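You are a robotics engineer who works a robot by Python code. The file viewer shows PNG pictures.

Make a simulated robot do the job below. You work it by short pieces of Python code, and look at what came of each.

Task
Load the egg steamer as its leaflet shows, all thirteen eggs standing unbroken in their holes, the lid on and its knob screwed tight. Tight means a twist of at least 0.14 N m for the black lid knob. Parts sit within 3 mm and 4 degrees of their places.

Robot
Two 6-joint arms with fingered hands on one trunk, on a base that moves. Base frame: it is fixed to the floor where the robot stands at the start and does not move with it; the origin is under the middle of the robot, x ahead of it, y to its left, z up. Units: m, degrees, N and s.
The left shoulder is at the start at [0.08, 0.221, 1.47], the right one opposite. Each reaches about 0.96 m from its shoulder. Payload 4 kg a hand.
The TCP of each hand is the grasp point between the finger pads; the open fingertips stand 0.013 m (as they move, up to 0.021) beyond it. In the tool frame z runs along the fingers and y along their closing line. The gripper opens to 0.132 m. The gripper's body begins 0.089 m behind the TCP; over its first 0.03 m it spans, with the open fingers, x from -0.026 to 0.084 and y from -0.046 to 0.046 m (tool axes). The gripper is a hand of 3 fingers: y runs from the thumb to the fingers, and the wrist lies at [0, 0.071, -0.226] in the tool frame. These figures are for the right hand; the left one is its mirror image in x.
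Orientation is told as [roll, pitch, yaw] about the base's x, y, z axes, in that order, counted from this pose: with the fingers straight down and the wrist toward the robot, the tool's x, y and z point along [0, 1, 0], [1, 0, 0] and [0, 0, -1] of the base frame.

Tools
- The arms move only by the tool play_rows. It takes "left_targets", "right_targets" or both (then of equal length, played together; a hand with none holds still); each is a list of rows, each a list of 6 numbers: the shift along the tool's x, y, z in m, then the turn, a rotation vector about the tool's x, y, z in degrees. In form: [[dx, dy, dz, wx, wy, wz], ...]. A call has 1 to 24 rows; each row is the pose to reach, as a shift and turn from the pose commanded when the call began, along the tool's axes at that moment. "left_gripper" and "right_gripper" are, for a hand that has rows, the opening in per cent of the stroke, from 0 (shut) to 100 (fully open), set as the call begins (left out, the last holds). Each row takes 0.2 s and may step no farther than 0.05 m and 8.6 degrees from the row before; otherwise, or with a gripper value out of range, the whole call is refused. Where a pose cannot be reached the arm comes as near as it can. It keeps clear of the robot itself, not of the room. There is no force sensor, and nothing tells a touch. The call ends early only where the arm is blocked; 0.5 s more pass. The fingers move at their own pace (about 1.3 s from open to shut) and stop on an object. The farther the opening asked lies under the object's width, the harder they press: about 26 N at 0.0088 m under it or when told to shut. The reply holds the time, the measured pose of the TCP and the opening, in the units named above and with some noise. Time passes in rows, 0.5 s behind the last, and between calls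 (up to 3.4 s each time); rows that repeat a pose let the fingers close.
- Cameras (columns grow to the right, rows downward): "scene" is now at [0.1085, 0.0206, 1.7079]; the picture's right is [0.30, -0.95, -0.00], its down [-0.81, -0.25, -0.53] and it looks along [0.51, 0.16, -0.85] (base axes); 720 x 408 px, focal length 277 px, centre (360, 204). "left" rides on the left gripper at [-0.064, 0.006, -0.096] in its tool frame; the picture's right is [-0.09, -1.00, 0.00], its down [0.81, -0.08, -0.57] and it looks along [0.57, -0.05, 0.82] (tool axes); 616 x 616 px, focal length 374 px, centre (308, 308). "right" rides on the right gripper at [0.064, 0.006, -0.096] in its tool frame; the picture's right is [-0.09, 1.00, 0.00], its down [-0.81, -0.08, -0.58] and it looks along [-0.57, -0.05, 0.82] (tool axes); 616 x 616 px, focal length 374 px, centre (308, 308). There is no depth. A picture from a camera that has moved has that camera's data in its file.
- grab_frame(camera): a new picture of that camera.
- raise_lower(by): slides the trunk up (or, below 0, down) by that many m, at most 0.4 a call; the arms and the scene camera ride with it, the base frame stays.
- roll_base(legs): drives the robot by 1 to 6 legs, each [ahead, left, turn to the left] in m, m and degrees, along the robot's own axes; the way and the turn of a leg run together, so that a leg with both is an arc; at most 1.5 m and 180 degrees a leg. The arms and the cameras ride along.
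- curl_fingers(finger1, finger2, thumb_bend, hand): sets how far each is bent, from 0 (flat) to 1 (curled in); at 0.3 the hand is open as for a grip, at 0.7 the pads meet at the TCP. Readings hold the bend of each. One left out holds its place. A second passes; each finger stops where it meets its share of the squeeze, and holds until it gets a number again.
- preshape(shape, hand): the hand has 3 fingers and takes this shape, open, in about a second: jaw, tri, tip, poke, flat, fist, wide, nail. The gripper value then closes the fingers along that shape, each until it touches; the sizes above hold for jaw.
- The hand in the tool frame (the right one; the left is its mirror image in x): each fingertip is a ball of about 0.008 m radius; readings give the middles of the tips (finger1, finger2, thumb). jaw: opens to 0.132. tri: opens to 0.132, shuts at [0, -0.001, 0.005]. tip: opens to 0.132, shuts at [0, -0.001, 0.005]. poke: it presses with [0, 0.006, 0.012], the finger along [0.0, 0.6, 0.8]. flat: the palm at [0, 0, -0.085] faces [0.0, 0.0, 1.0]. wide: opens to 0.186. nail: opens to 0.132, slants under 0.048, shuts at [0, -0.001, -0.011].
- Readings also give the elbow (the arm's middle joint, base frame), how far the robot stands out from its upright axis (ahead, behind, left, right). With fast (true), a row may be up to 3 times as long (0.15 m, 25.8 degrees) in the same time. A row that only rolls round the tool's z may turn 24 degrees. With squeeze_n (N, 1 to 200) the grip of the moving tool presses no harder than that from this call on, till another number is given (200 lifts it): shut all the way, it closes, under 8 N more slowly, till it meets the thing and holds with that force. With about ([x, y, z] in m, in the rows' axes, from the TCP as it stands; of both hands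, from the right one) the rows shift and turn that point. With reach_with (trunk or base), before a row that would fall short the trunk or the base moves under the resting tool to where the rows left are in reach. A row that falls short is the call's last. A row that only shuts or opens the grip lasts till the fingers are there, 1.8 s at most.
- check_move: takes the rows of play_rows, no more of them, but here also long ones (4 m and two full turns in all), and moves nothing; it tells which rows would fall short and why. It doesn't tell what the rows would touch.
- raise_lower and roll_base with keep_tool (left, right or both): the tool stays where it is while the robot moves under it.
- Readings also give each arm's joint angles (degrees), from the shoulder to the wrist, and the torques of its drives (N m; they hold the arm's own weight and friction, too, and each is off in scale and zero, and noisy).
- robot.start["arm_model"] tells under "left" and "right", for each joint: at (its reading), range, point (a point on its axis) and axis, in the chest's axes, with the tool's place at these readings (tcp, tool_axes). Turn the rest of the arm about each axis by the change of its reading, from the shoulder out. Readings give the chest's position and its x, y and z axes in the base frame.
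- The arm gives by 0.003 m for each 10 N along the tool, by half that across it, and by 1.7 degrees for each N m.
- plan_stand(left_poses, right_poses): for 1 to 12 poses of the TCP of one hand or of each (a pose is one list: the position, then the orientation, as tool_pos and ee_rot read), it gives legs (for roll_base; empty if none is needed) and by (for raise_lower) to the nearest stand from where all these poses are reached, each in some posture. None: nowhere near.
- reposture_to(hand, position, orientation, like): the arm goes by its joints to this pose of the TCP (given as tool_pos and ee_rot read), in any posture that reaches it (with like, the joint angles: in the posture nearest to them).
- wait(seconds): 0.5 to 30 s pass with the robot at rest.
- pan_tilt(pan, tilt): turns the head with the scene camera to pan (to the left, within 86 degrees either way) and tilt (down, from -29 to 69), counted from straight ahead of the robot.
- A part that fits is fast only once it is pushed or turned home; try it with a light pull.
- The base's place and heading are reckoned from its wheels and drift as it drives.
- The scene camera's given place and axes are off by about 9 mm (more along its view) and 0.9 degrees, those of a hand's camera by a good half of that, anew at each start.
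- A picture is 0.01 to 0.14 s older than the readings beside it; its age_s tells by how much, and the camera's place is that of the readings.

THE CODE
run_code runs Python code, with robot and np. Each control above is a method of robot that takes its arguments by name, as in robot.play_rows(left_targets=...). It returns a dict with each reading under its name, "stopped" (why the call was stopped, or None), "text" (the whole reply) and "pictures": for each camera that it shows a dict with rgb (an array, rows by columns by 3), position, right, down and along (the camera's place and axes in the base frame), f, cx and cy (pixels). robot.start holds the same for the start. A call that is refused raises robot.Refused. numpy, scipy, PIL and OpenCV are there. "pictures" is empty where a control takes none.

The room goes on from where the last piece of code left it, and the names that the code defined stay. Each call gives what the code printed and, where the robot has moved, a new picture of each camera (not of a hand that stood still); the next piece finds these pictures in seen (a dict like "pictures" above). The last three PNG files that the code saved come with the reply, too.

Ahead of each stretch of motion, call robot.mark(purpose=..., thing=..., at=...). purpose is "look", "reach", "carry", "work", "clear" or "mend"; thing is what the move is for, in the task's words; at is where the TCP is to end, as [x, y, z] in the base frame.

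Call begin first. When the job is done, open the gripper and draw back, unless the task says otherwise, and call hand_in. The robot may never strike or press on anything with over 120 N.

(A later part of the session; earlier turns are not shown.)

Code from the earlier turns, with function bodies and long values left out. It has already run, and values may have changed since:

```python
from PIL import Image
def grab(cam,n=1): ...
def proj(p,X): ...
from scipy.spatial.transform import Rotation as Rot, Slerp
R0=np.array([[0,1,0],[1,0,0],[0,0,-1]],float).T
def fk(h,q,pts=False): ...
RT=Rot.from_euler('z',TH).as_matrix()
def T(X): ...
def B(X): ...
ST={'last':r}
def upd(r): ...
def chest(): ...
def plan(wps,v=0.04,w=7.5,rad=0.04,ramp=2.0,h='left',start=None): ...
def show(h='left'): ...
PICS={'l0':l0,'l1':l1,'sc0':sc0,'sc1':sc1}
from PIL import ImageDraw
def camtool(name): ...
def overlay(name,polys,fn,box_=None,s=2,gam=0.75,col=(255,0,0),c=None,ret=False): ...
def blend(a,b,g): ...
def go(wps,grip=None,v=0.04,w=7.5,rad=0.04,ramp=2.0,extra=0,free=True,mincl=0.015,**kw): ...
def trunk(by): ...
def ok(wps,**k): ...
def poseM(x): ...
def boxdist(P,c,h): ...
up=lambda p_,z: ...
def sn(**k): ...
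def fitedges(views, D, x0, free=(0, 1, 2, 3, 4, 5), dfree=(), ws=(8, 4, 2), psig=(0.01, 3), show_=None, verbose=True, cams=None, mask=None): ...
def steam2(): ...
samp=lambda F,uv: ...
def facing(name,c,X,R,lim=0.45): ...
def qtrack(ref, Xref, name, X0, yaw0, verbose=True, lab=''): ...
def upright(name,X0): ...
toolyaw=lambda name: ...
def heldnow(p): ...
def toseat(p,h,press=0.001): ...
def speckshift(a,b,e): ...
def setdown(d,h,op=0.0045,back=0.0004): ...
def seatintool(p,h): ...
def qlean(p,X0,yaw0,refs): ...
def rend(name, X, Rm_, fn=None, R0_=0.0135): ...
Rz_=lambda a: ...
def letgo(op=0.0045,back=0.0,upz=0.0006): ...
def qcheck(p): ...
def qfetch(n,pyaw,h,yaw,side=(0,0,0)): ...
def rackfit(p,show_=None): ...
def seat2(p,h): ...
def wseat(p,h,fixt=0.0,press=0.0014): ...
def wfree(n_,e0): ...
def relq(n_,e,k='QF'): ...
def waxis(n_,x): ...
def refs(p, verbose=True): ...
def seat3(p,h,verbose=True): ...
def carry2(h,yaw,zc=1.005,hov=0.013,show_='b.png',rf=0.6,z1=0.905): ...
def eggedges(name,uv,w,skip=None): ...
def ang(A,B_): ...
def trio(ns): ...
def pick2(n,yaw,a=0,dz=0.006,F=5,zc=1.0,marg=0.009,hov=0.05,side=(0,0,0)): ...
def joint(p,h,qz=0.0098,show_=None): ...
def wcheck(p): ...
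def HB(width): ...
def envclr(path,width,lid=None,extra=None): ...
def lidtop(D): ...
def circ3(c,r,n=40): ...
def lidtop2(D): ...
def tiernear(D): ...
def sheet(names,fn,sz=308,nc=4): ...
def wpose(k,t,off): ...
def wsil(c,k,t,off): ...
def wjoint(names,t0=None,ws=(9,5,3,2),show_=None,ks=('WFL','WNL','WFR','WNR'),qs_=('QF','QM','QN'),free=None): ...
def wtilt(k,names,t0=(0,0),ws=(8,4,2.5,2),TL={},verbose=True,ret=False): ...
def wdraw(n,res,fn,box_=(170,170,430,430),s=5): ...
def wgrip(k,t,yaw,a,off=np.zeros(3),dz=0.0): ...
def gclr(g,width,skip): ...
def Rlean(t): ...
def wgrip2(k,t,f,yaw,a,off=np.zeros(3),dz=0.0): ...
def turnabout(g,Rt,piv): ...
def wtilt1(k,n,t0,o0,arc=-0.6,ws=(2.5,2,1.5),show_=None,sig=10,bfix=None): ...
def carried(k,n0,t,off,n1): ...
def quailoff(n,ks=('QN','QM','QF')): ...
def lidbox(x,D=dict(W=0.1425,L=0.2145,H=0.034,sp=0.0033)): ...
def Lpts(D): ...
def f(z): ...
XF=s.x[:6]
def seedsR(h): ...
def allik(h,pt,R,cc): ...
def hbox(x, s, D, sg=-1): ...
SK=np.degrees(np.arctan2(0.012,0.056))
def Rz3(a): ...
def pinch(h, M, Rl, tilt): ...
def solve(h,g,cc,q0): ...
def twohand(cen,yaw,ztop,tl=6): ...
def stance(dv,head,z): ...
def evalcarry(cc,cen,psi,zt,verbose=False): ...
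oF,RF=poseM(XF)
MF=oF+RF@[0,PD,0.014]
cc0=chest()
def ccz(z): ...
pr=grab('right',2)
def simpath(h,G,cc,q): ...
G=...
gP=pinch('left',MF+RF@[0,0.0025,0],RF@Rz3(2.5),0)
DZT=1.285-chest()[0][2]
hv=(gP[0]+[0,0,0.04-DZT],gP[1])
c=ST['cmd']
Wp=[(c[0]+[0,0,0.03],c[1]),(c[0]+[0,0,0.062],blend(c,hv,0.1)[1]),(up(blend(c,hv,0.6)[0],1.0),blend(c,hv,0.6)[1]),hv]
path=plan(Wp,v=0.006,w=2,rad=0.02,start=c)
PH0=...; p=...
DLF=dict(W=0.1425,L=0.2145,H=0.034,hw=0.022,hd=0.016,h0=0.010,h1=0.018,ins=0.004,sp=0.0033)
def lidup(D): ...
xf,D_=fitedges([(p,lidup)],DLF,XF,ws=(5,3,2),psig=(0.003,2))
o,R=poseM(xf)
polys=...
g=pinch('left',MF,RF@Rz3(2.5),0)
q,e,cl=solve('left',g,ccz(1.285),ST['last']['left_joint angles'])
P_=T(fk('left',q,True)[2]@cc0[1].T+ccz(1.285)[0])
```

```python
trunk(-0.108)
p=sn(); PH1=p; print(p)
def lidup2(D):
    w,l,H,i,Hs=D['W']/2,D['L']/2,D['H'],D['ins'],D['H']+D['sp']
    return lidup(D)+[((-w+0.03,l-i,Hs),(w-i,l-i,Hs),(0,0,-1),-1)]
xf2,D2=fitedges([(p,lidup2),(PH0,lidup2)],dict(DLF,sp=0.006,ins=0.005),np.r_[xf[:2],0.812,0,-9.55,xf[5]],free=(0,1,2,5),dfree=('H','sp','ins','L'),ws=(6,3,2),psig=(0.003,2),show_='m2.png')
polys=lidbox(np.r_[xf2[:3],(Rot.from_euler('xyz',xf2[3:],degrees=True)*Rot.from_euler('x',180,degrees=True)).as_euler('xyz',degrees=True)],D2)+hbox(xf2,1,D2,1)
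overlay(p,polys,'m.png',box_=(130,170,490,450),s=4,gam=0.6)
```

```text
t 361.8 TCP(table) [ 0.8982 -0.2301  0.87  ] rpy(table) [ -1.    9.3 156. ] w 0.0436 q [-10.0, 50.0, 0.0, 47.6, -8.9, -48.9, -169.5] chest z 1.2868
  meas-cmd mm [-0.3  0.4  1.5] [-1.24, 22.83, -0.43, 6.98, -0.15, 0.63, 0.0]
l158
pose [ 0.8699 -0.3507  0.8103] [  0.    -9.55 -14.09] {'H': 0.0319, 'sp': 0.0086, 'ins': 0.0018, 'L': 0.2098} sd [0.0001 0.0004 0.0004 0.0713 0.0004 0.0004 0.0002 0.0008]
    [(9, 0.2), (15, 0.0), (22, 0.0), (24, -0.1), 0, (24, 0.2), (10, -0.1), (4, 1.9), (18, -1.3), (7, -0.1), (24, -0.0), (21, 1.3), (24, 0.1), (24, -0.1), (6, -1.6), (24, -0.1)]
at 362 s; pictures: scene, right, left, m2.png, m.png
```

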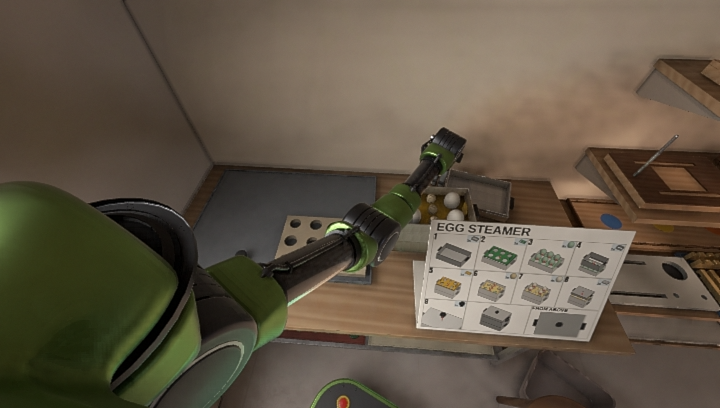

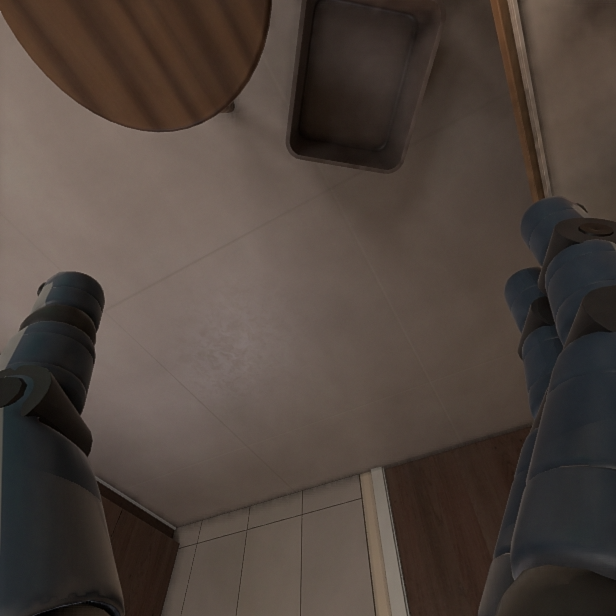

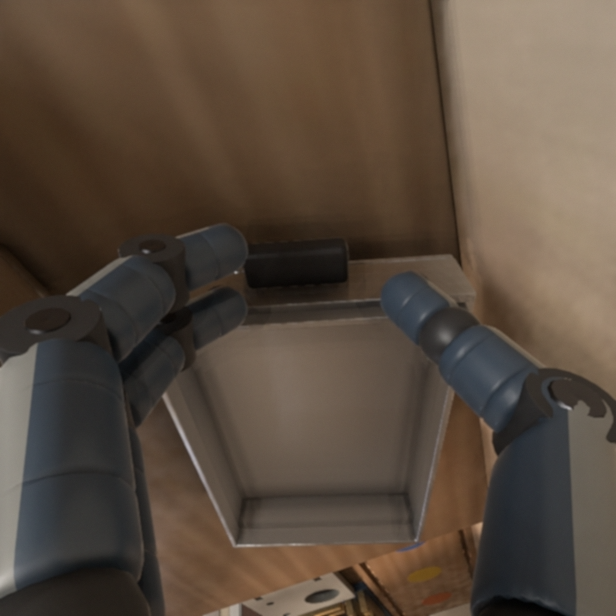

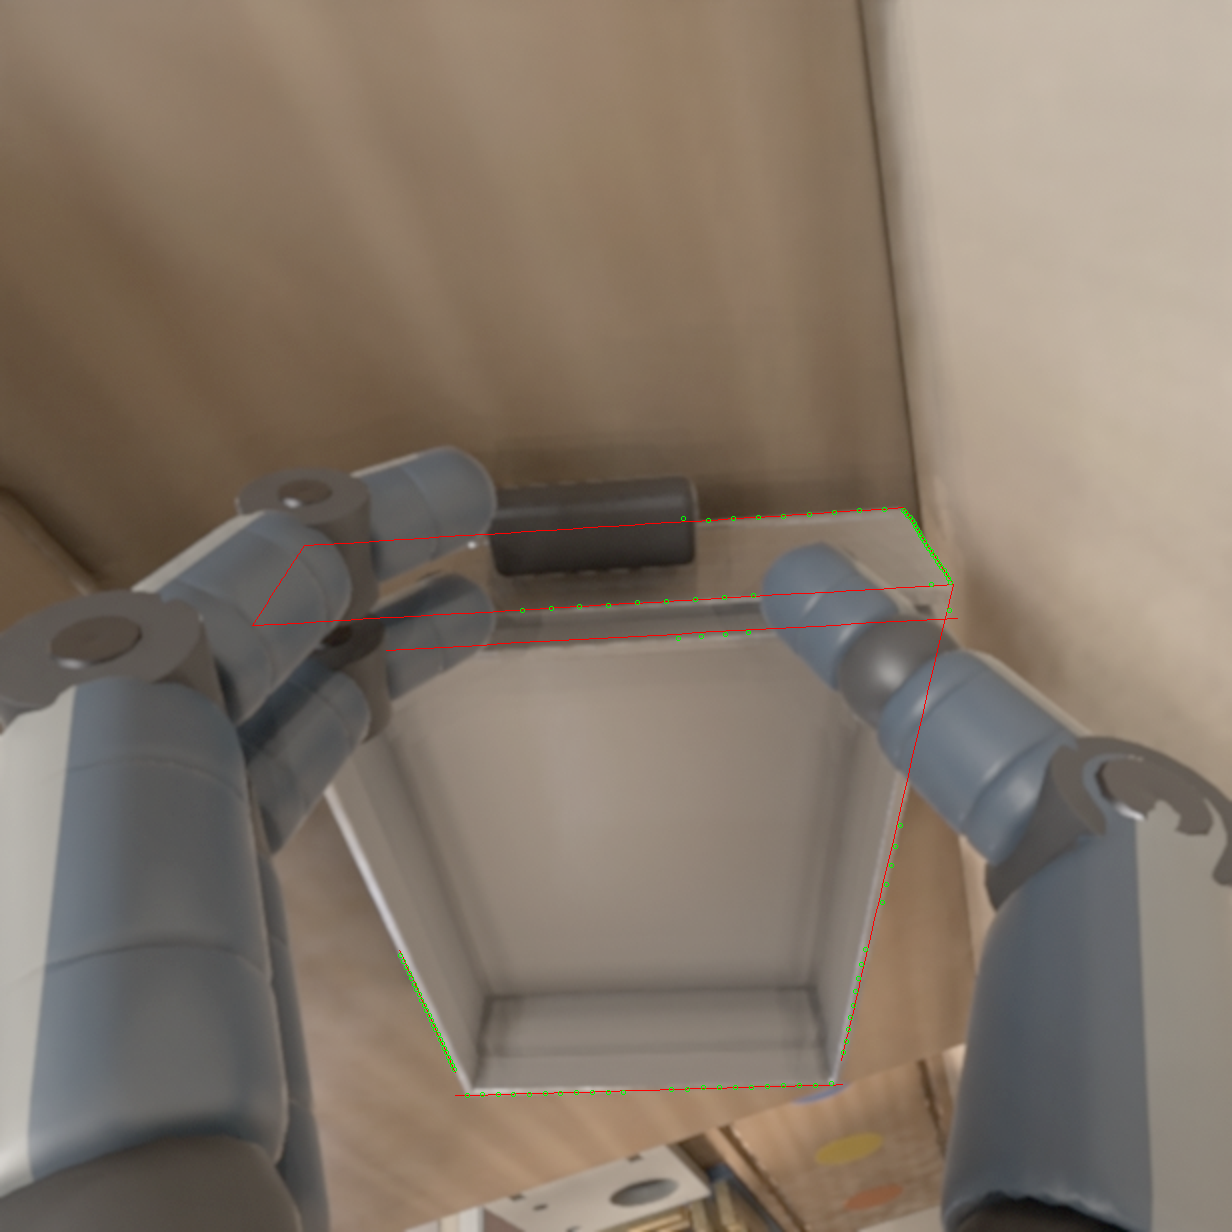

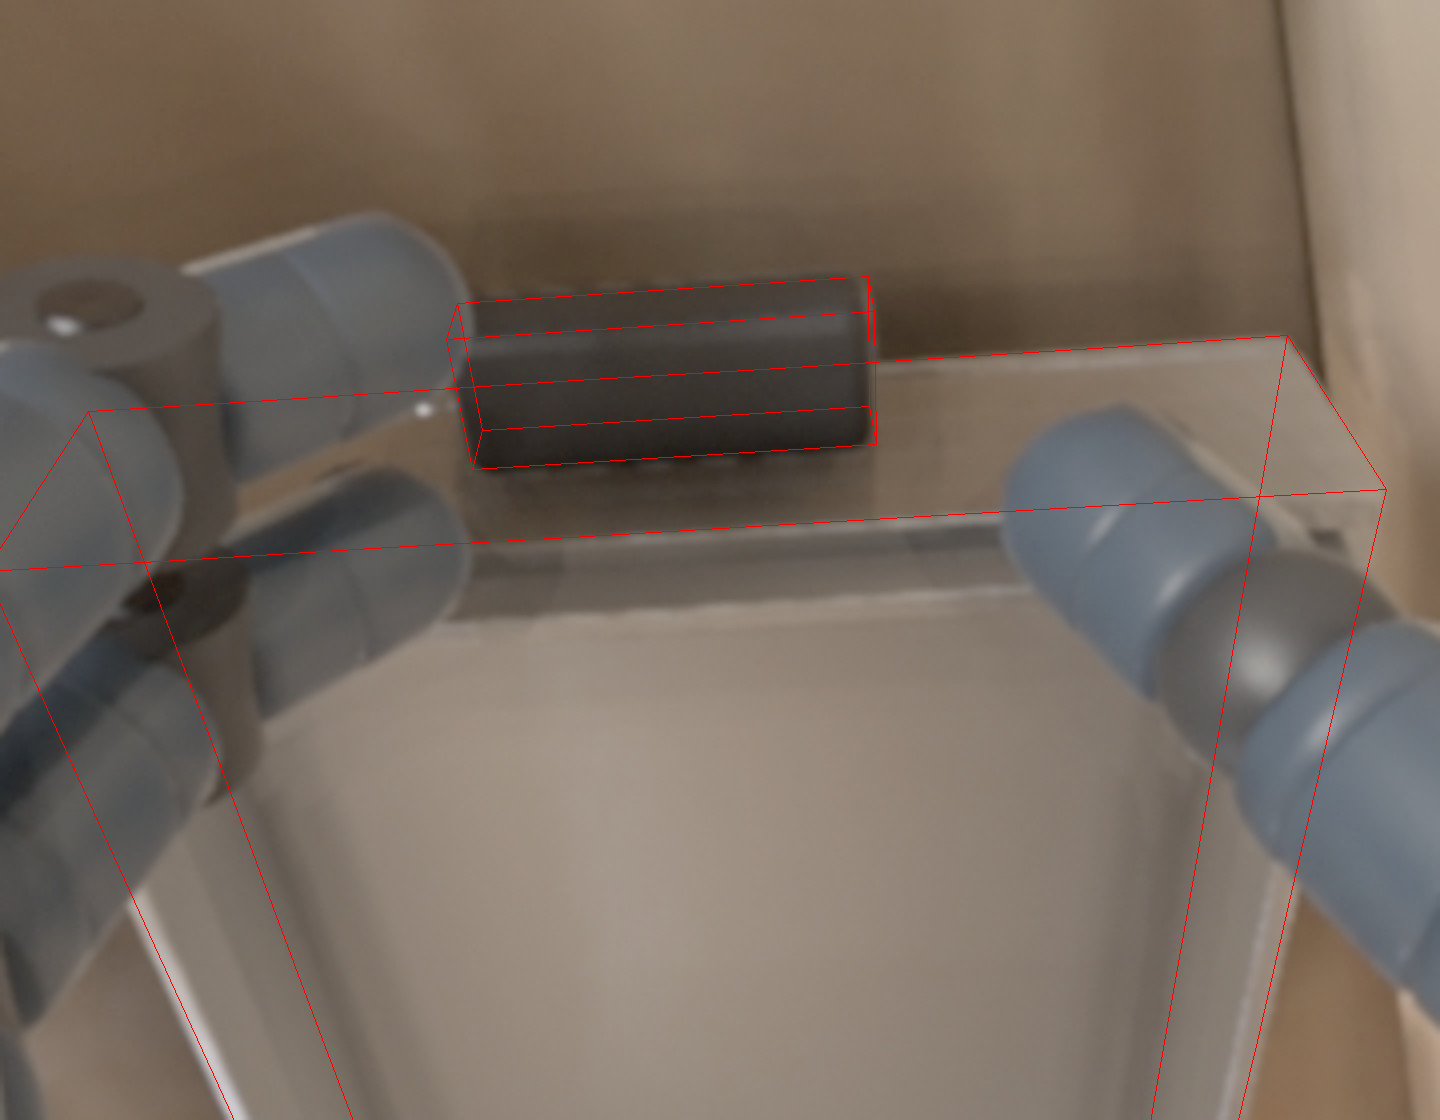

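```python
o,R=poseM(xf2); MF=o+R@[0,D2['L']/2+0.0115,0.014]; RF=R; print(MF)
gP=pinch('left',MF+RF@[0,0.001,0],RF@Rz3(2.0),1.0); print(T(gP[0]),solve('left',gP,chest(),ST['last']['left_joint angles']))
def lidclr(g,width,x,D,sg=1):
    o,R=poseM(x); Hh=HB(width); P=(T(Hh[:,:3]@g[1].T+g[0])-o)@R; P[:,2]*=sg
    return [round(1000*(boxdist(P,np.array(c_),np.array(h_))-Hh[:,3]).min(),1) for c_,h_ in (((0,0,0.016),(D['W']/2,D['L']/2,0.016)),((0,0,0.02),(D['W']/2-0.004,D['L']/2-0.004,0.02)),((0,0,0.014),(0.022,D['L']/2+0.016,0.004)))]
print(lidclr(gP,0.054,xf2,D2),lidclr(pinch('left',MF,RF@Rz3(2.0),1.0),0.041,xf2,D2))
gA=(gP[0]+B(RF@[0,0.001,0]),gP[1])
Wp=[(gA[0]+B(RF@[0,0.002,0.02]),gA[1]),gA]
print([lidclr(g_,0.054,xf2,D2) for g_ in plan(Wp,v=0.008,start=ST['cmd'])])
if ok(Wp,v=0.009):
    r=go(Wp,grip=0.054/0.132*100,v=0.009,rad=0.01,ramp=2.5)
    p=sn(); PH2=p; print(p)
    overlay(p,hbox(xf2,1,D2,1)+[[MF]],'m.png',box_=(150,170,490,450),s=4,gam=0.5)
```

```text
[ 0.896  -0.2372  0.8241]
[ 0.8979 -0.2305  0.8291] (array([  -9.9199,   50.8913,    0.    ,   39.5987,   -9.41  ,  -41.5446, -168.5018]), 6.180875631916038e-12, np.float64(0.041566211778304295))
[np.float64(1.8), np.float64(4.7), np.float64(5.5)] [np.float64(1.8), np.float64(4.5), np.float64(-0.9)]
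[[np.float64(14.3), np.float64(11.3), np.float64(26.1)], [np.float64(11.1), np.float64(9.7), np.float64(22.0)], [np.float64(7.7), np.float64(9.2), np.float64(17.0)], [np.float64(5.7), np.float64(9.1), np.float64(12.3)], [np.float64(5.0), np.float64(8.4), np.float64(8.3)], [np.float64(3.9), np.float64(7.2), np.float64(5.8)], [np.float64(3.0), np.float64(6.1), np.float64(5.5)], [np.float64(2.8), np.float64(5.7), np.float64(5.5)]]
rows 7 err 0.0 leaflet clear 0.039 jump 2 qend [ -10.   51.    0.   40.   -9.  -42. -169.] min [ -10.   50.    0.   40.   -9.  -48. -170.] max [ -10.   51.    0.   46.   -9.  -42. -169.]
t 363.5 TCP(table) [ 0.8991 -0.2295  0.8294] rpy(table) [ -0.6   9.4 155.6] w 0.0535 q [-9.7, 50.2, 0.0, 40.7, -8.8, -41.8, -169.0] chest z 1.2868
  meas-cmd mm [1.  0.  0.3] deg [-0.01  0.24 -0.09] tips [[-0.0123, 0.0342, 0.0056], [0.0118, 0.0356, 0.0065], [0.0003, -0.0361, 0.004]] tq [-0.29, 22.95, -0.01, 6.62, -0.03, 0.65, -0.04]
l159
at 364 s; pictures: scene, left, m.png
```

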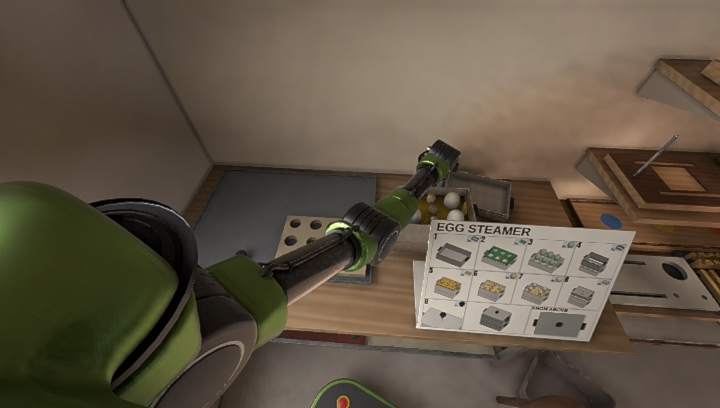

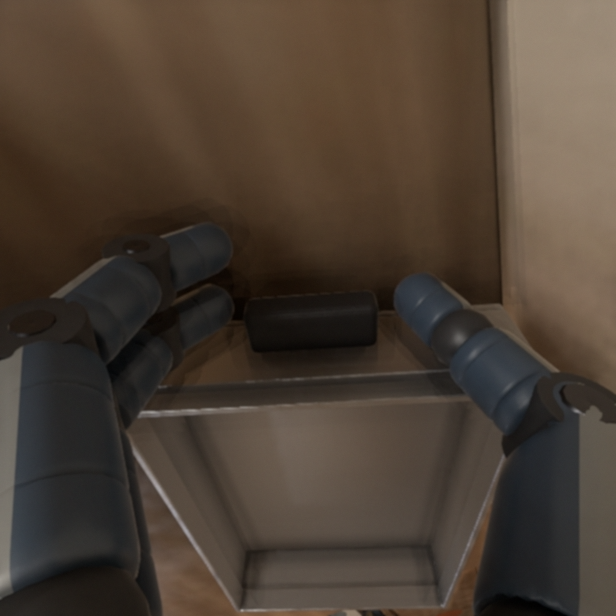

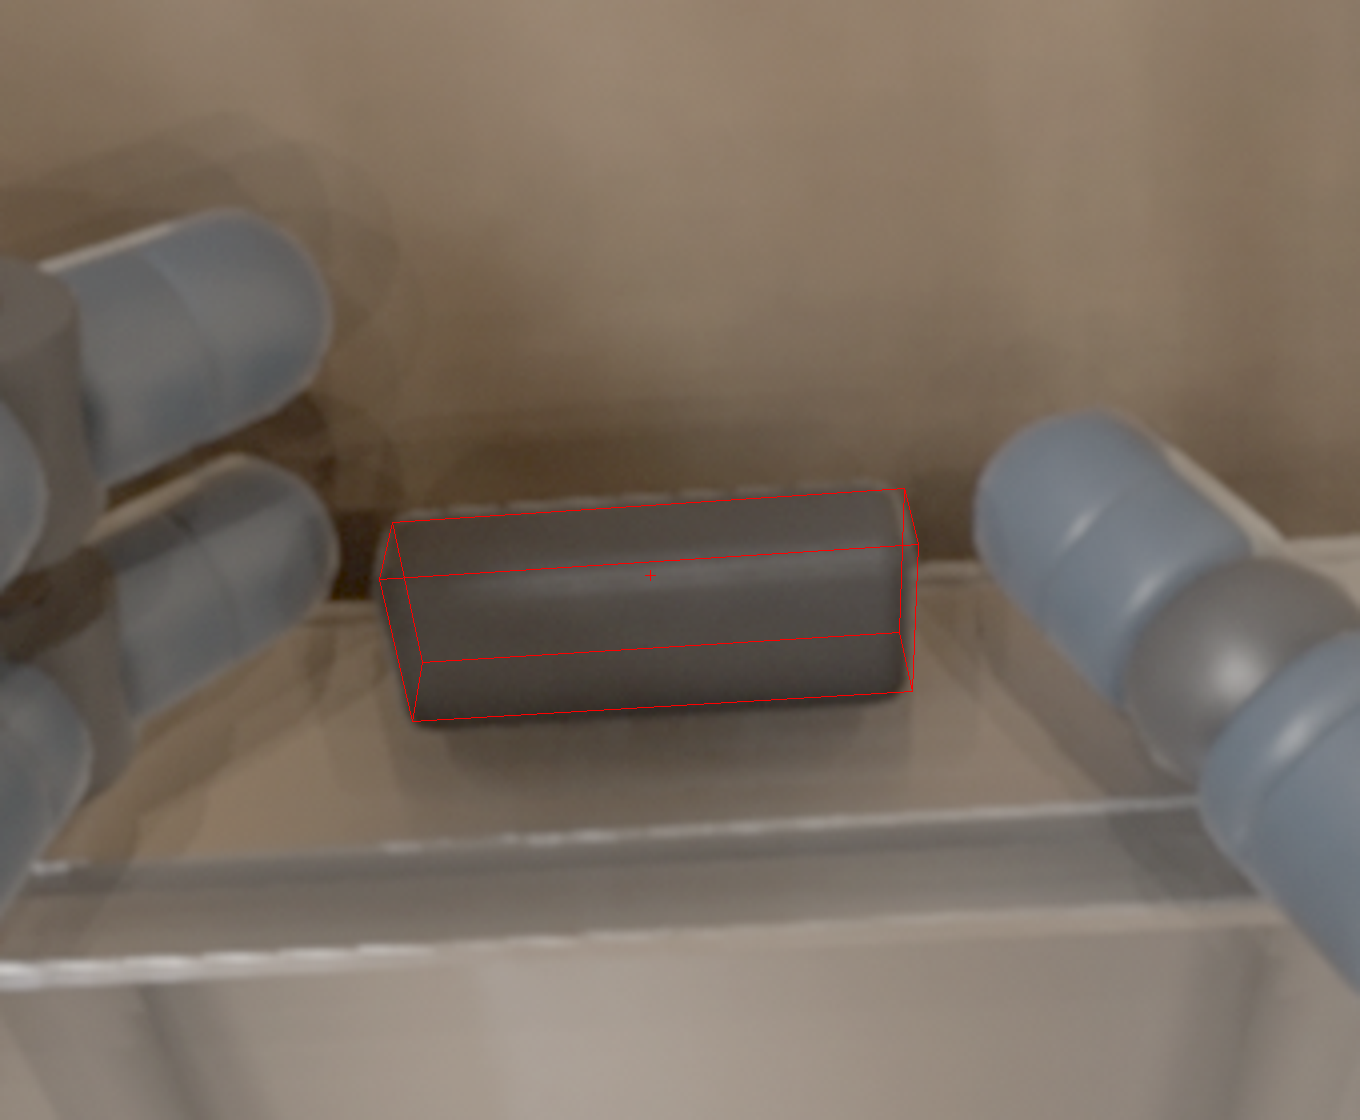

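```python
def lidend(D):
    w,l,H,i,Hs=D['W']/2,D['L']/2,D['H'],D['ins'],D['H']+D['sp']; hw,hd,h0,h1=D['hw'],D['hd'],D['h0'],D['h1']; r=0.0006
    return [((0.028,l,0),(w,l,0),(0,0,-1),-1),((-0.03,l,H),(0.04,l,H),(0,0,-1),-1,1),((w,l,0),(w,l,H),(1,0,0),0),((-0.03,l-i,Hs),(0.04,l-i,Hs),(0,0,-1),-1,1),
            ((-0.017,l+hd-r,h0+r),(0.017,l+hd-r,h0+r),(0,0,-1),0,1),((-0.017,l+r,h1-r),(0.017,l+r,h1-r),(0,0,1),1,1),((hw,l+0.003,h1-0.002),(hw,l+hd-0.003,h1-0.002),(1,0,0),1,1),((-hw,l+0.003,h1-0.002),(-hw,l+hd-0.003,h1-0.002),(-1,0,0),1,1),
            ((-w+i,-l+i,Hs),(w-i,-l+i,Hs),(0,-1,0),-1),((-w+i,-l+i,Hs),(-w+i,0,Hs),(-1,0,0),0),((w-i,-l+i,Hs),(w-i,0,Hs),(1,0,0),0)]
xf3,D3=fitedges([(PH2,lidend),(PH1,lidend),(PH0,lidend)],dict(D2,ins=0.004,sp=0.008,H=0.031),xf2,free=(0,1,2,4,5),dfree=('H','sp','ins','L','h0','h1','hd','hw'),ws=(5,3,2),psig=(0.003,1),show_='m2.png')
def tipsin(n,x,tips=None):
    o,R=poseM(x); tp,tR=PICS[n]['tool']; tips=np.array(PICS[n]['tips']) if tips is None else np.array(tips)
    return (T(tp+tips@tR.T)-o)@R
tl_=tipsin(PH2,xf3,[[0.012,0.0285,0.005],[0,-0.0285,0.0045]]); print('closed tips: across, out from wall, from top face',((tl_-[0,D3['L']/2,0])*1000).round(1))
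ct=camtool(PH2); im=overlay(PH2,[],None,box_=(170,200,470,380),s=4.5,gam=0.5,ret=True); d=ImageDraw.Draw(im)
for t_ in ([-0.012,0.035,0.005],[0.012,0.035,0.005],[0,-0.036,0.0045]):
    t_=np.array(t_); l_=t_-ct['position']; l_/=np.linalg.norm(l_); a_=np.cross(l_,[0,0,1]); a_/=np.linalg.norm(a_); b_=np.cross(l_,a_)
    uv=(proj(ct,np.array([t_+0.008*(a_*np.cos(s)+b_*np.sin(s)) for s in np.linspace(0,6.3,40)]))-[170,200])*4.5; d.line([tuple(x) for x in uv],fill=(255,0,0))
im.save('m.png')
```

```text
pose [ 0.8684 -0.3531  0.8118] [  0.    -9.39 -14.21] {'H': 0.0312, 'sp': 0.0061, 'ins': 0.0053, 'L': 0.217, 'h0': 0.0024, 'h1': 0.02, 'hd': 0.0134, 'hw': 0.0215} sd [0.0001 0.0003 0.0003 0.1004 0.0283 0.0002 0.0001 0.0001 0.0004 0.0005 0.0002 0.0002 0.    ]
    [(5, -0.6), (24, -0.1), (12, 0.7), (24, -0.1), (15, 0.1), (24, 0.0), (24, 0.0), (24, -0.2), (18, -0.7), (24, 0.4), (17, -0.1), (24, 0.2), (20, 0.4), (24, 0.6), (21, -0.2), (24, -0.4), (24, -0.3), (24, -0.4), (24, 0.2), (23, -0.6), (24, 0.2), (24, 0.1), (24, -1.3), (24, -1.5), (24, -0.1), 0, (24, 0.1), (24, 0.8), (24, 0.3), (24, 0.8), (24, 0.5), (20, -0.2), (14, 1.2)]
closed tips: across, out from wall, from top face [[-27.9  11.8  12.7]
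 [ 30.3  13.6  13.2]]
at 364 s; pictures: m2.png, m.png
```

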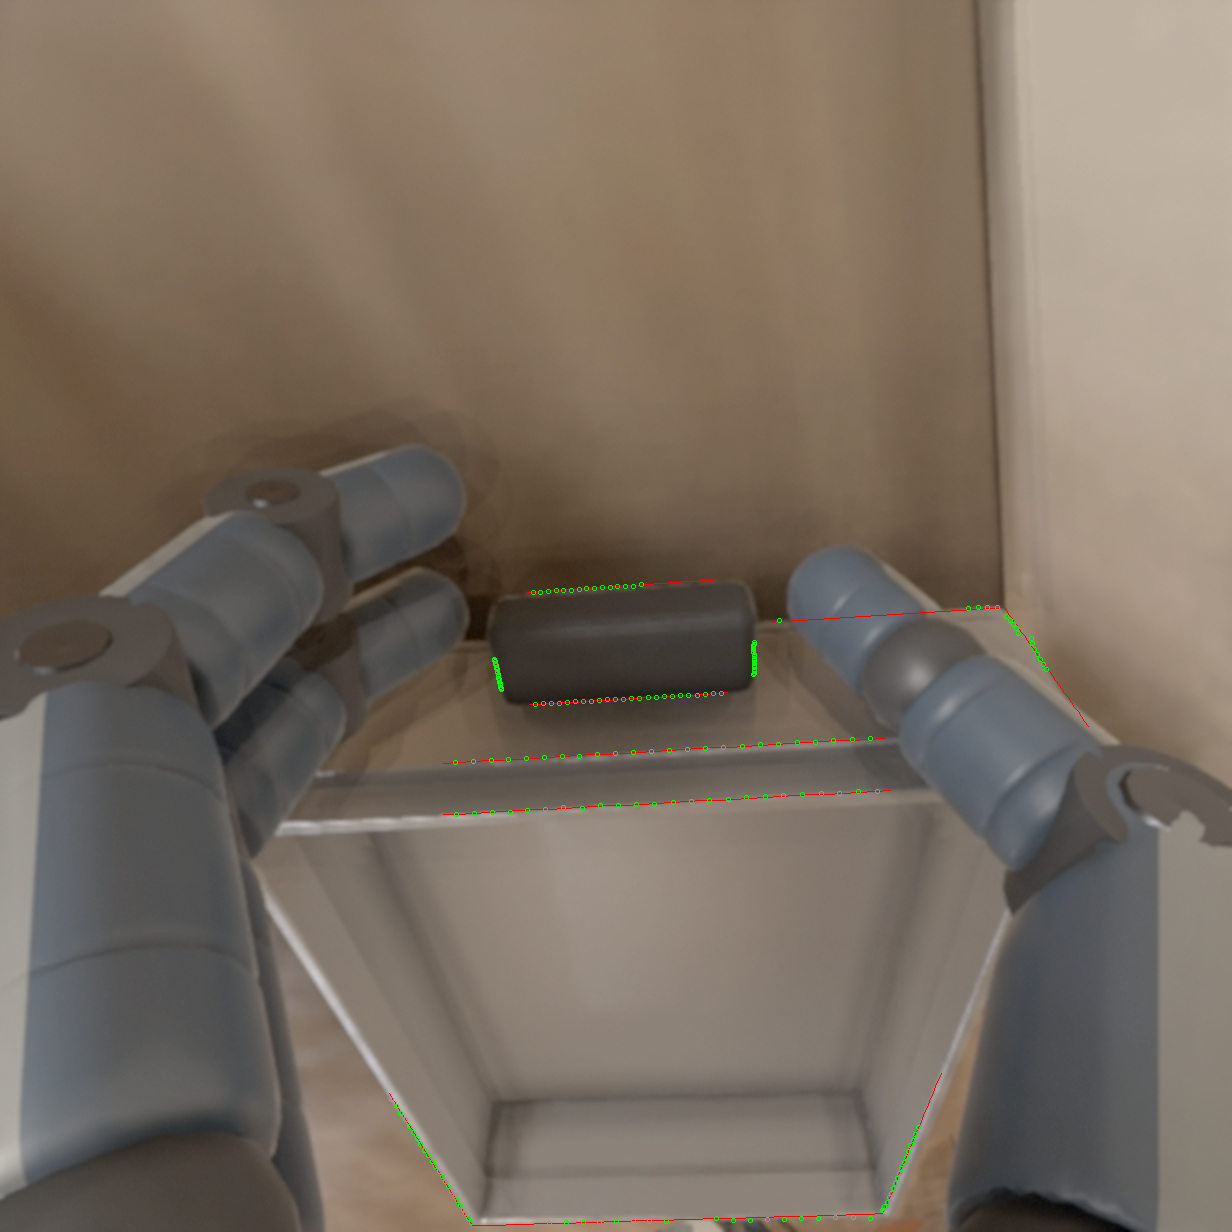

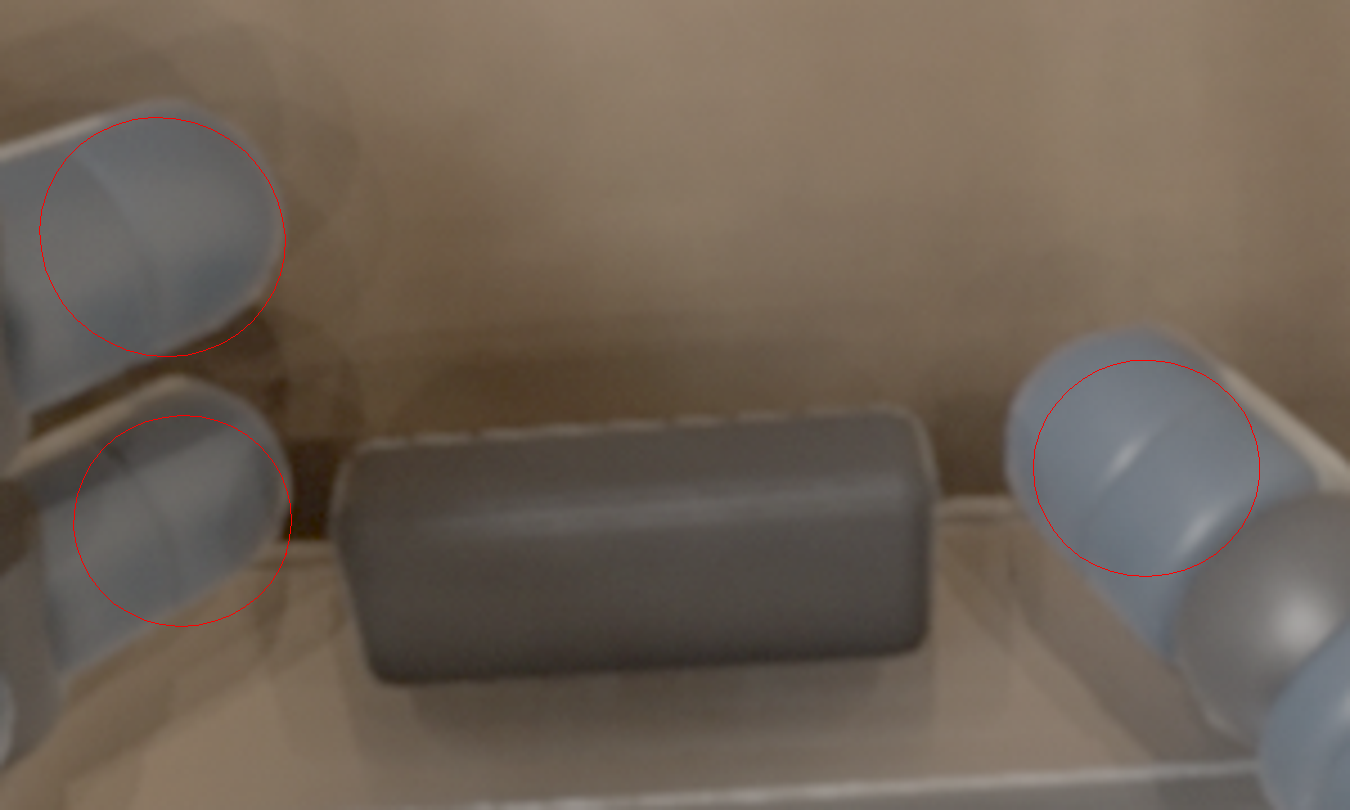

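```python
o,R=poseM(xf3); c=ST['cmd']
d=R@np.array([-0.0012,-0.0027,0.0013]); 
r=go([(c[0]+B(d),c[1])],v=0.003,ramp=1,free=False,squeeze_n=30)
p=sn(free=False); print(p)
def fitend(p,x0,D=None,free=(0,1,2,5),**k):
    x,_=fitedges([(p,lidend)],D or D3,x0,free=free,ws=(5,3,2),psig=(0.002,1),**k); return x
x4=fitend(p,xf3); print(((tipsin(p,x4,[[0.012,0.0285,0.005],[0,-0.0285,0.0045]])-[0,D3['L']/2,0])*1000).round(1))
```

```text
rows 3 err 0.0 leaflet clear 0.04 jump 1 qend [ -10.   51.    0.   40.   -9.  -42. -168.] min [ -10.   51.    0.   40.   -9.  -42. -169.] max [ -10.   51.    0.   40.   -9.  -42. -168.]
t 364.7 TCP(table) [ 0.8968 -0.2324  0.8296] rpy(table) [ -0.6   9.4 155.6] w 0.0537 q [-10.0, 49.8, 0.0, 41.4, -9.1, -42.3, -168.6] chest z 1.2868
  meas-cmd mm [ 0.4 -0.6 -0.7] deg [-0.01  0.18 -0.06] tips [[-0.0123, 0.0342, 0.0056], [0.0118, 0.0356, 0.0065], [0.0003, -0.0361, 0.004]] tq [-0.99, 22.28, -0.46, 7.3, 0.06, 0.49, -0.02]
l160
pose [ 0.87   -0.354   0.8126] [  0.    -9.39 -14.11] {} sd [0.0001 0.0001 0.0001 0.0656]
    [0, (24, 0.3), (24, 0.1), (23, 0.2), (18, -0.1), (24, 0.2), (24, -1.3), (24, -0.1), (3, -0.3), (24, 0.3), (7, 0.8)]
[[-30.5   9.5  12.6]
 [ 27.7  11.3  13. ]]
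at 365 s; pictures: scene
```

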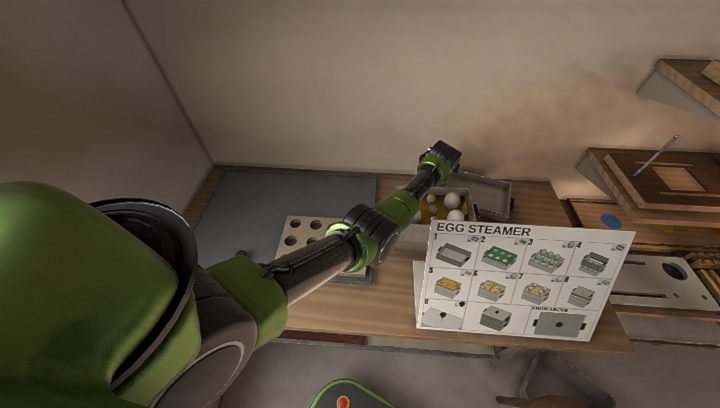

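```python
print(ST['last']['left_bend'])
r=upd(robot.curl_fingers(finger2=0.615,thumb_bend=0.605,hand='left')); show(); print(r['left_bend'],r['left_fingertips'],r['left_joint torques'],r.get('stopped'))
p=sn(free=False); PG2=p
x4=fitend(p,x4); print(((tipsin(p,x4)-[0,D3['L']/2,0])*1000).round(1))
overlay(p,[],'m.png',box_=(150,170,490,450),s=4,gam=0.5)
```

```text
[0.54, 0.54, 0.54]
t 366.5 TCP(table) [ 0.8965 -0.2325  0.8292] rpy(table) [ -0.6   9.1 155.6] w 0.0479 q [-10.0, 50.0, 0.0, 41.1, -9.0, -42.4, -168.6] chest z 1.2868
[0.54, 0.58, 0.55] [[-0.0123, 0.0342, 0.0056], [0.0121, 0.0277, 0.0061], [0.0004, -0.0267, 0.0016]] [-0.8, 24.04, -0.37, 7.67, -0.26, 0.89, -0.06] None
pose [ 0.8699 -0.3541  0.8126] [  0.    -9.39 -13.25] {} sd [0.0001 0.0001 0.0001 0.0642]
    [(12, 0.1), (21, 0.2), (9, -0.1), (24, 0.0), (13, 0.0), (24, 0.3), (22, 0.1), 0, (11, -1.0), (24, 0.5), 0]
[[-30.4  34.1  10.4]
 [-28.7   8.9  10.5]
 [ 27.   10.1  14.6]]
at 367 s; pictures: scene, left, m.png
```

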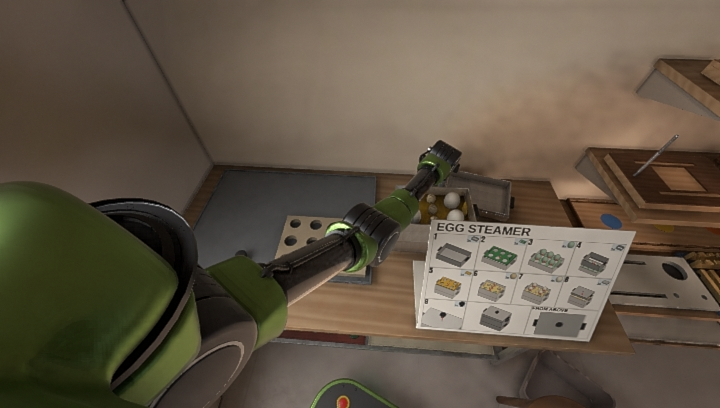

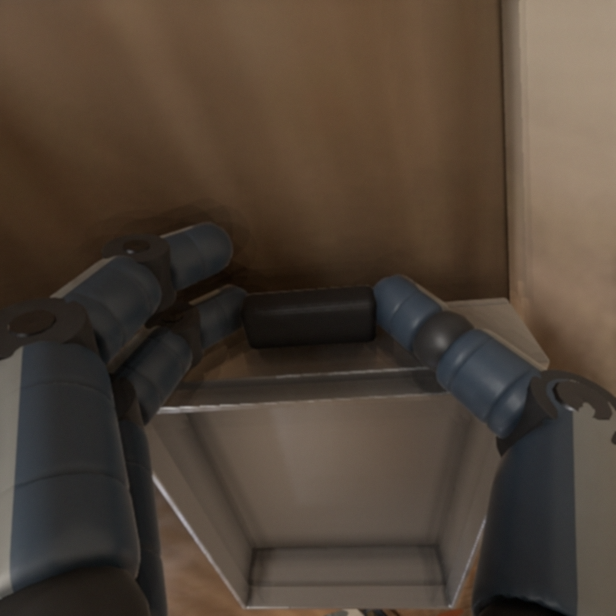

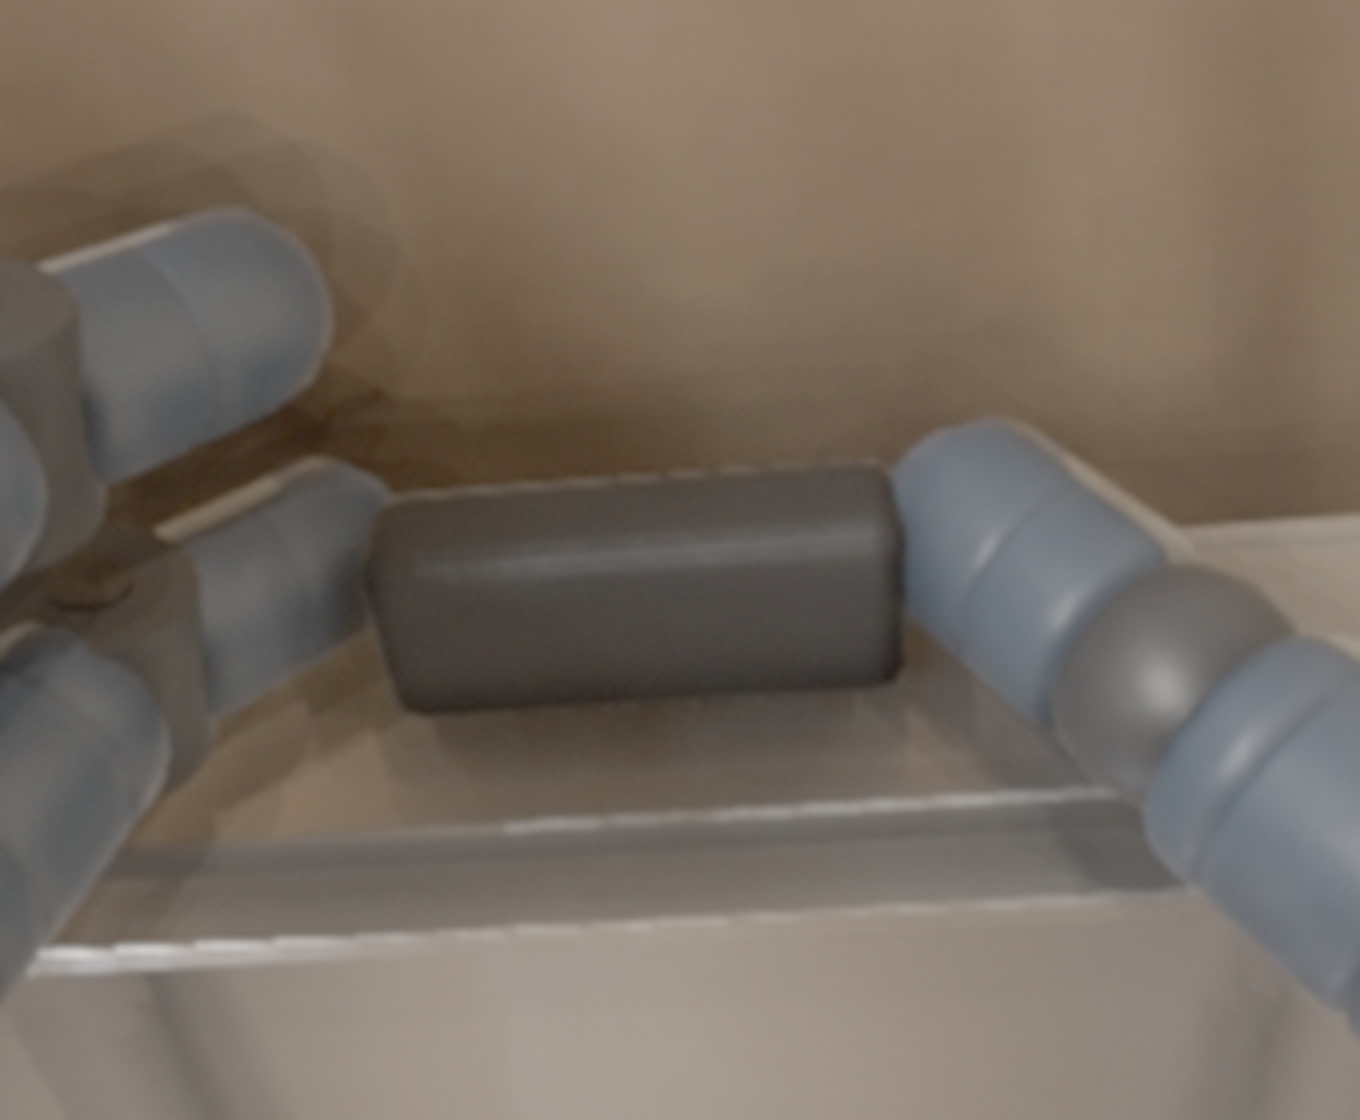

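```python
def Ry3(a): return Rot.from_euler('y',a,degrees=True).as_matrix()
def pinchM(g,h='left'): return T(g[0]+g[1]@np.array([0.006 if h=='left' else -0.006,0,0.005]))
M0=pinchM(ST['cmd']); print(M0)
g1=pinch('left',M0+[-0.001,0,0.016],Rz3(-12)@Ry3(-6.5),1); g2=pinch('left',M0+[-0.005,0.002,0.042],Rz3(-10)@Ry3(-1.5),0)
Wp=[g1,g2]
robot.mark(purpose='mend',thing='lid',at=list(map(float,pinch('left',np.array([0.7025,0.0276,0.848]),Rz3(35),-12)[0])))
def lidpose_from(p,phi,roll=0):
    tp,tR=PICS[p]['tool']; M=pinchM((tp,tR)); yaw=Rot.from_matrix(RT.T@tR@Rz3(-SK)@R0.T).as_euler('ZYX',degrees=True)[0]-180-1
    R=Rz3(yaw)@Ry3(roll)@Rot.from_euler('x',phi,degrees=True).as_matrix(); return np.r_[M-R@[0,D3['L']/2+0.0095,0.013],Rot.from_matrix(R).as_euler('xyz',degrees=True)]
if ok(Wp,v=0.008,w=3):
    r=go(Wp,v=0.008,w=3,rad=0.01,ramp=2,free=False); print(r['left_bend'])
    p=sn(free=False); print(p)
    x5=fitend(p,lidpose_from(p,13.5,-1.5),free=(0,1,2,3,4,5),show_='m2.png'); print(((tipsin(p,x5)-[0,D3['L']/2,0])*1000).round(1))
    overlay(p,[],'m.png',box_=(150,170,490,450),s=4,gam=0.5)
```

```text
[ 0.8947 -0.2376  0.8253]
rows 8 err 0.0 leaflet clear 0.039 jump 2 qend [ -10.   58.    0.   35.   -8.  -52. -168.] min [ -10.   51.    0.   35.   -9.  -52. -169.] max [ -10.   58.    0.   40.   -8.  -43. -168.]
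t 368.6 TCP(table) [ 0.8924 -0.2303  0.8726] rpy(table) [ -0.7   1.7 157.8] w 0.0479 q [-10.1, 57.0, 0.0, 36.6, -8.7, -52.5, -167.7] chest z 1.2868
  meas-cmd mm [ 0.6 -0.3  0.3] deg [ 0.27 -0.36 -0.09] tips [[-0.0123, 0.0342, 0.0056], [0.0121, 0.0277, 0.0061], [0.0004, -0.0267, 0.0016]] tq [-0.43, 25.32, -0.27, 7.39, -0.23, 0.59, -0.06]
[0.54, 0.57, 0.55]
l162
pose [ 0.8701 -0.3474  0.828 ] [ 13.28  -1.75 -10.24] {} sd [0.0001 0.0001 0.0001 0.0465 0.1091 0.0703]
    [(13, -0.5), (23, -0.1), (24, 0.0), (19, 1.0), (9, 1.3), (24, -0.0), (24, 0.1), (24, 0.1), (20, -0.3), (23, 0.0), (12, 0.0)]
[[-27.9  35.1   6.9]
 [-26.6  10.4  12.1]
 [ 29.   11.6  16.4]]
at 369 s; pictures: scene, left, m2.png, m.png
```

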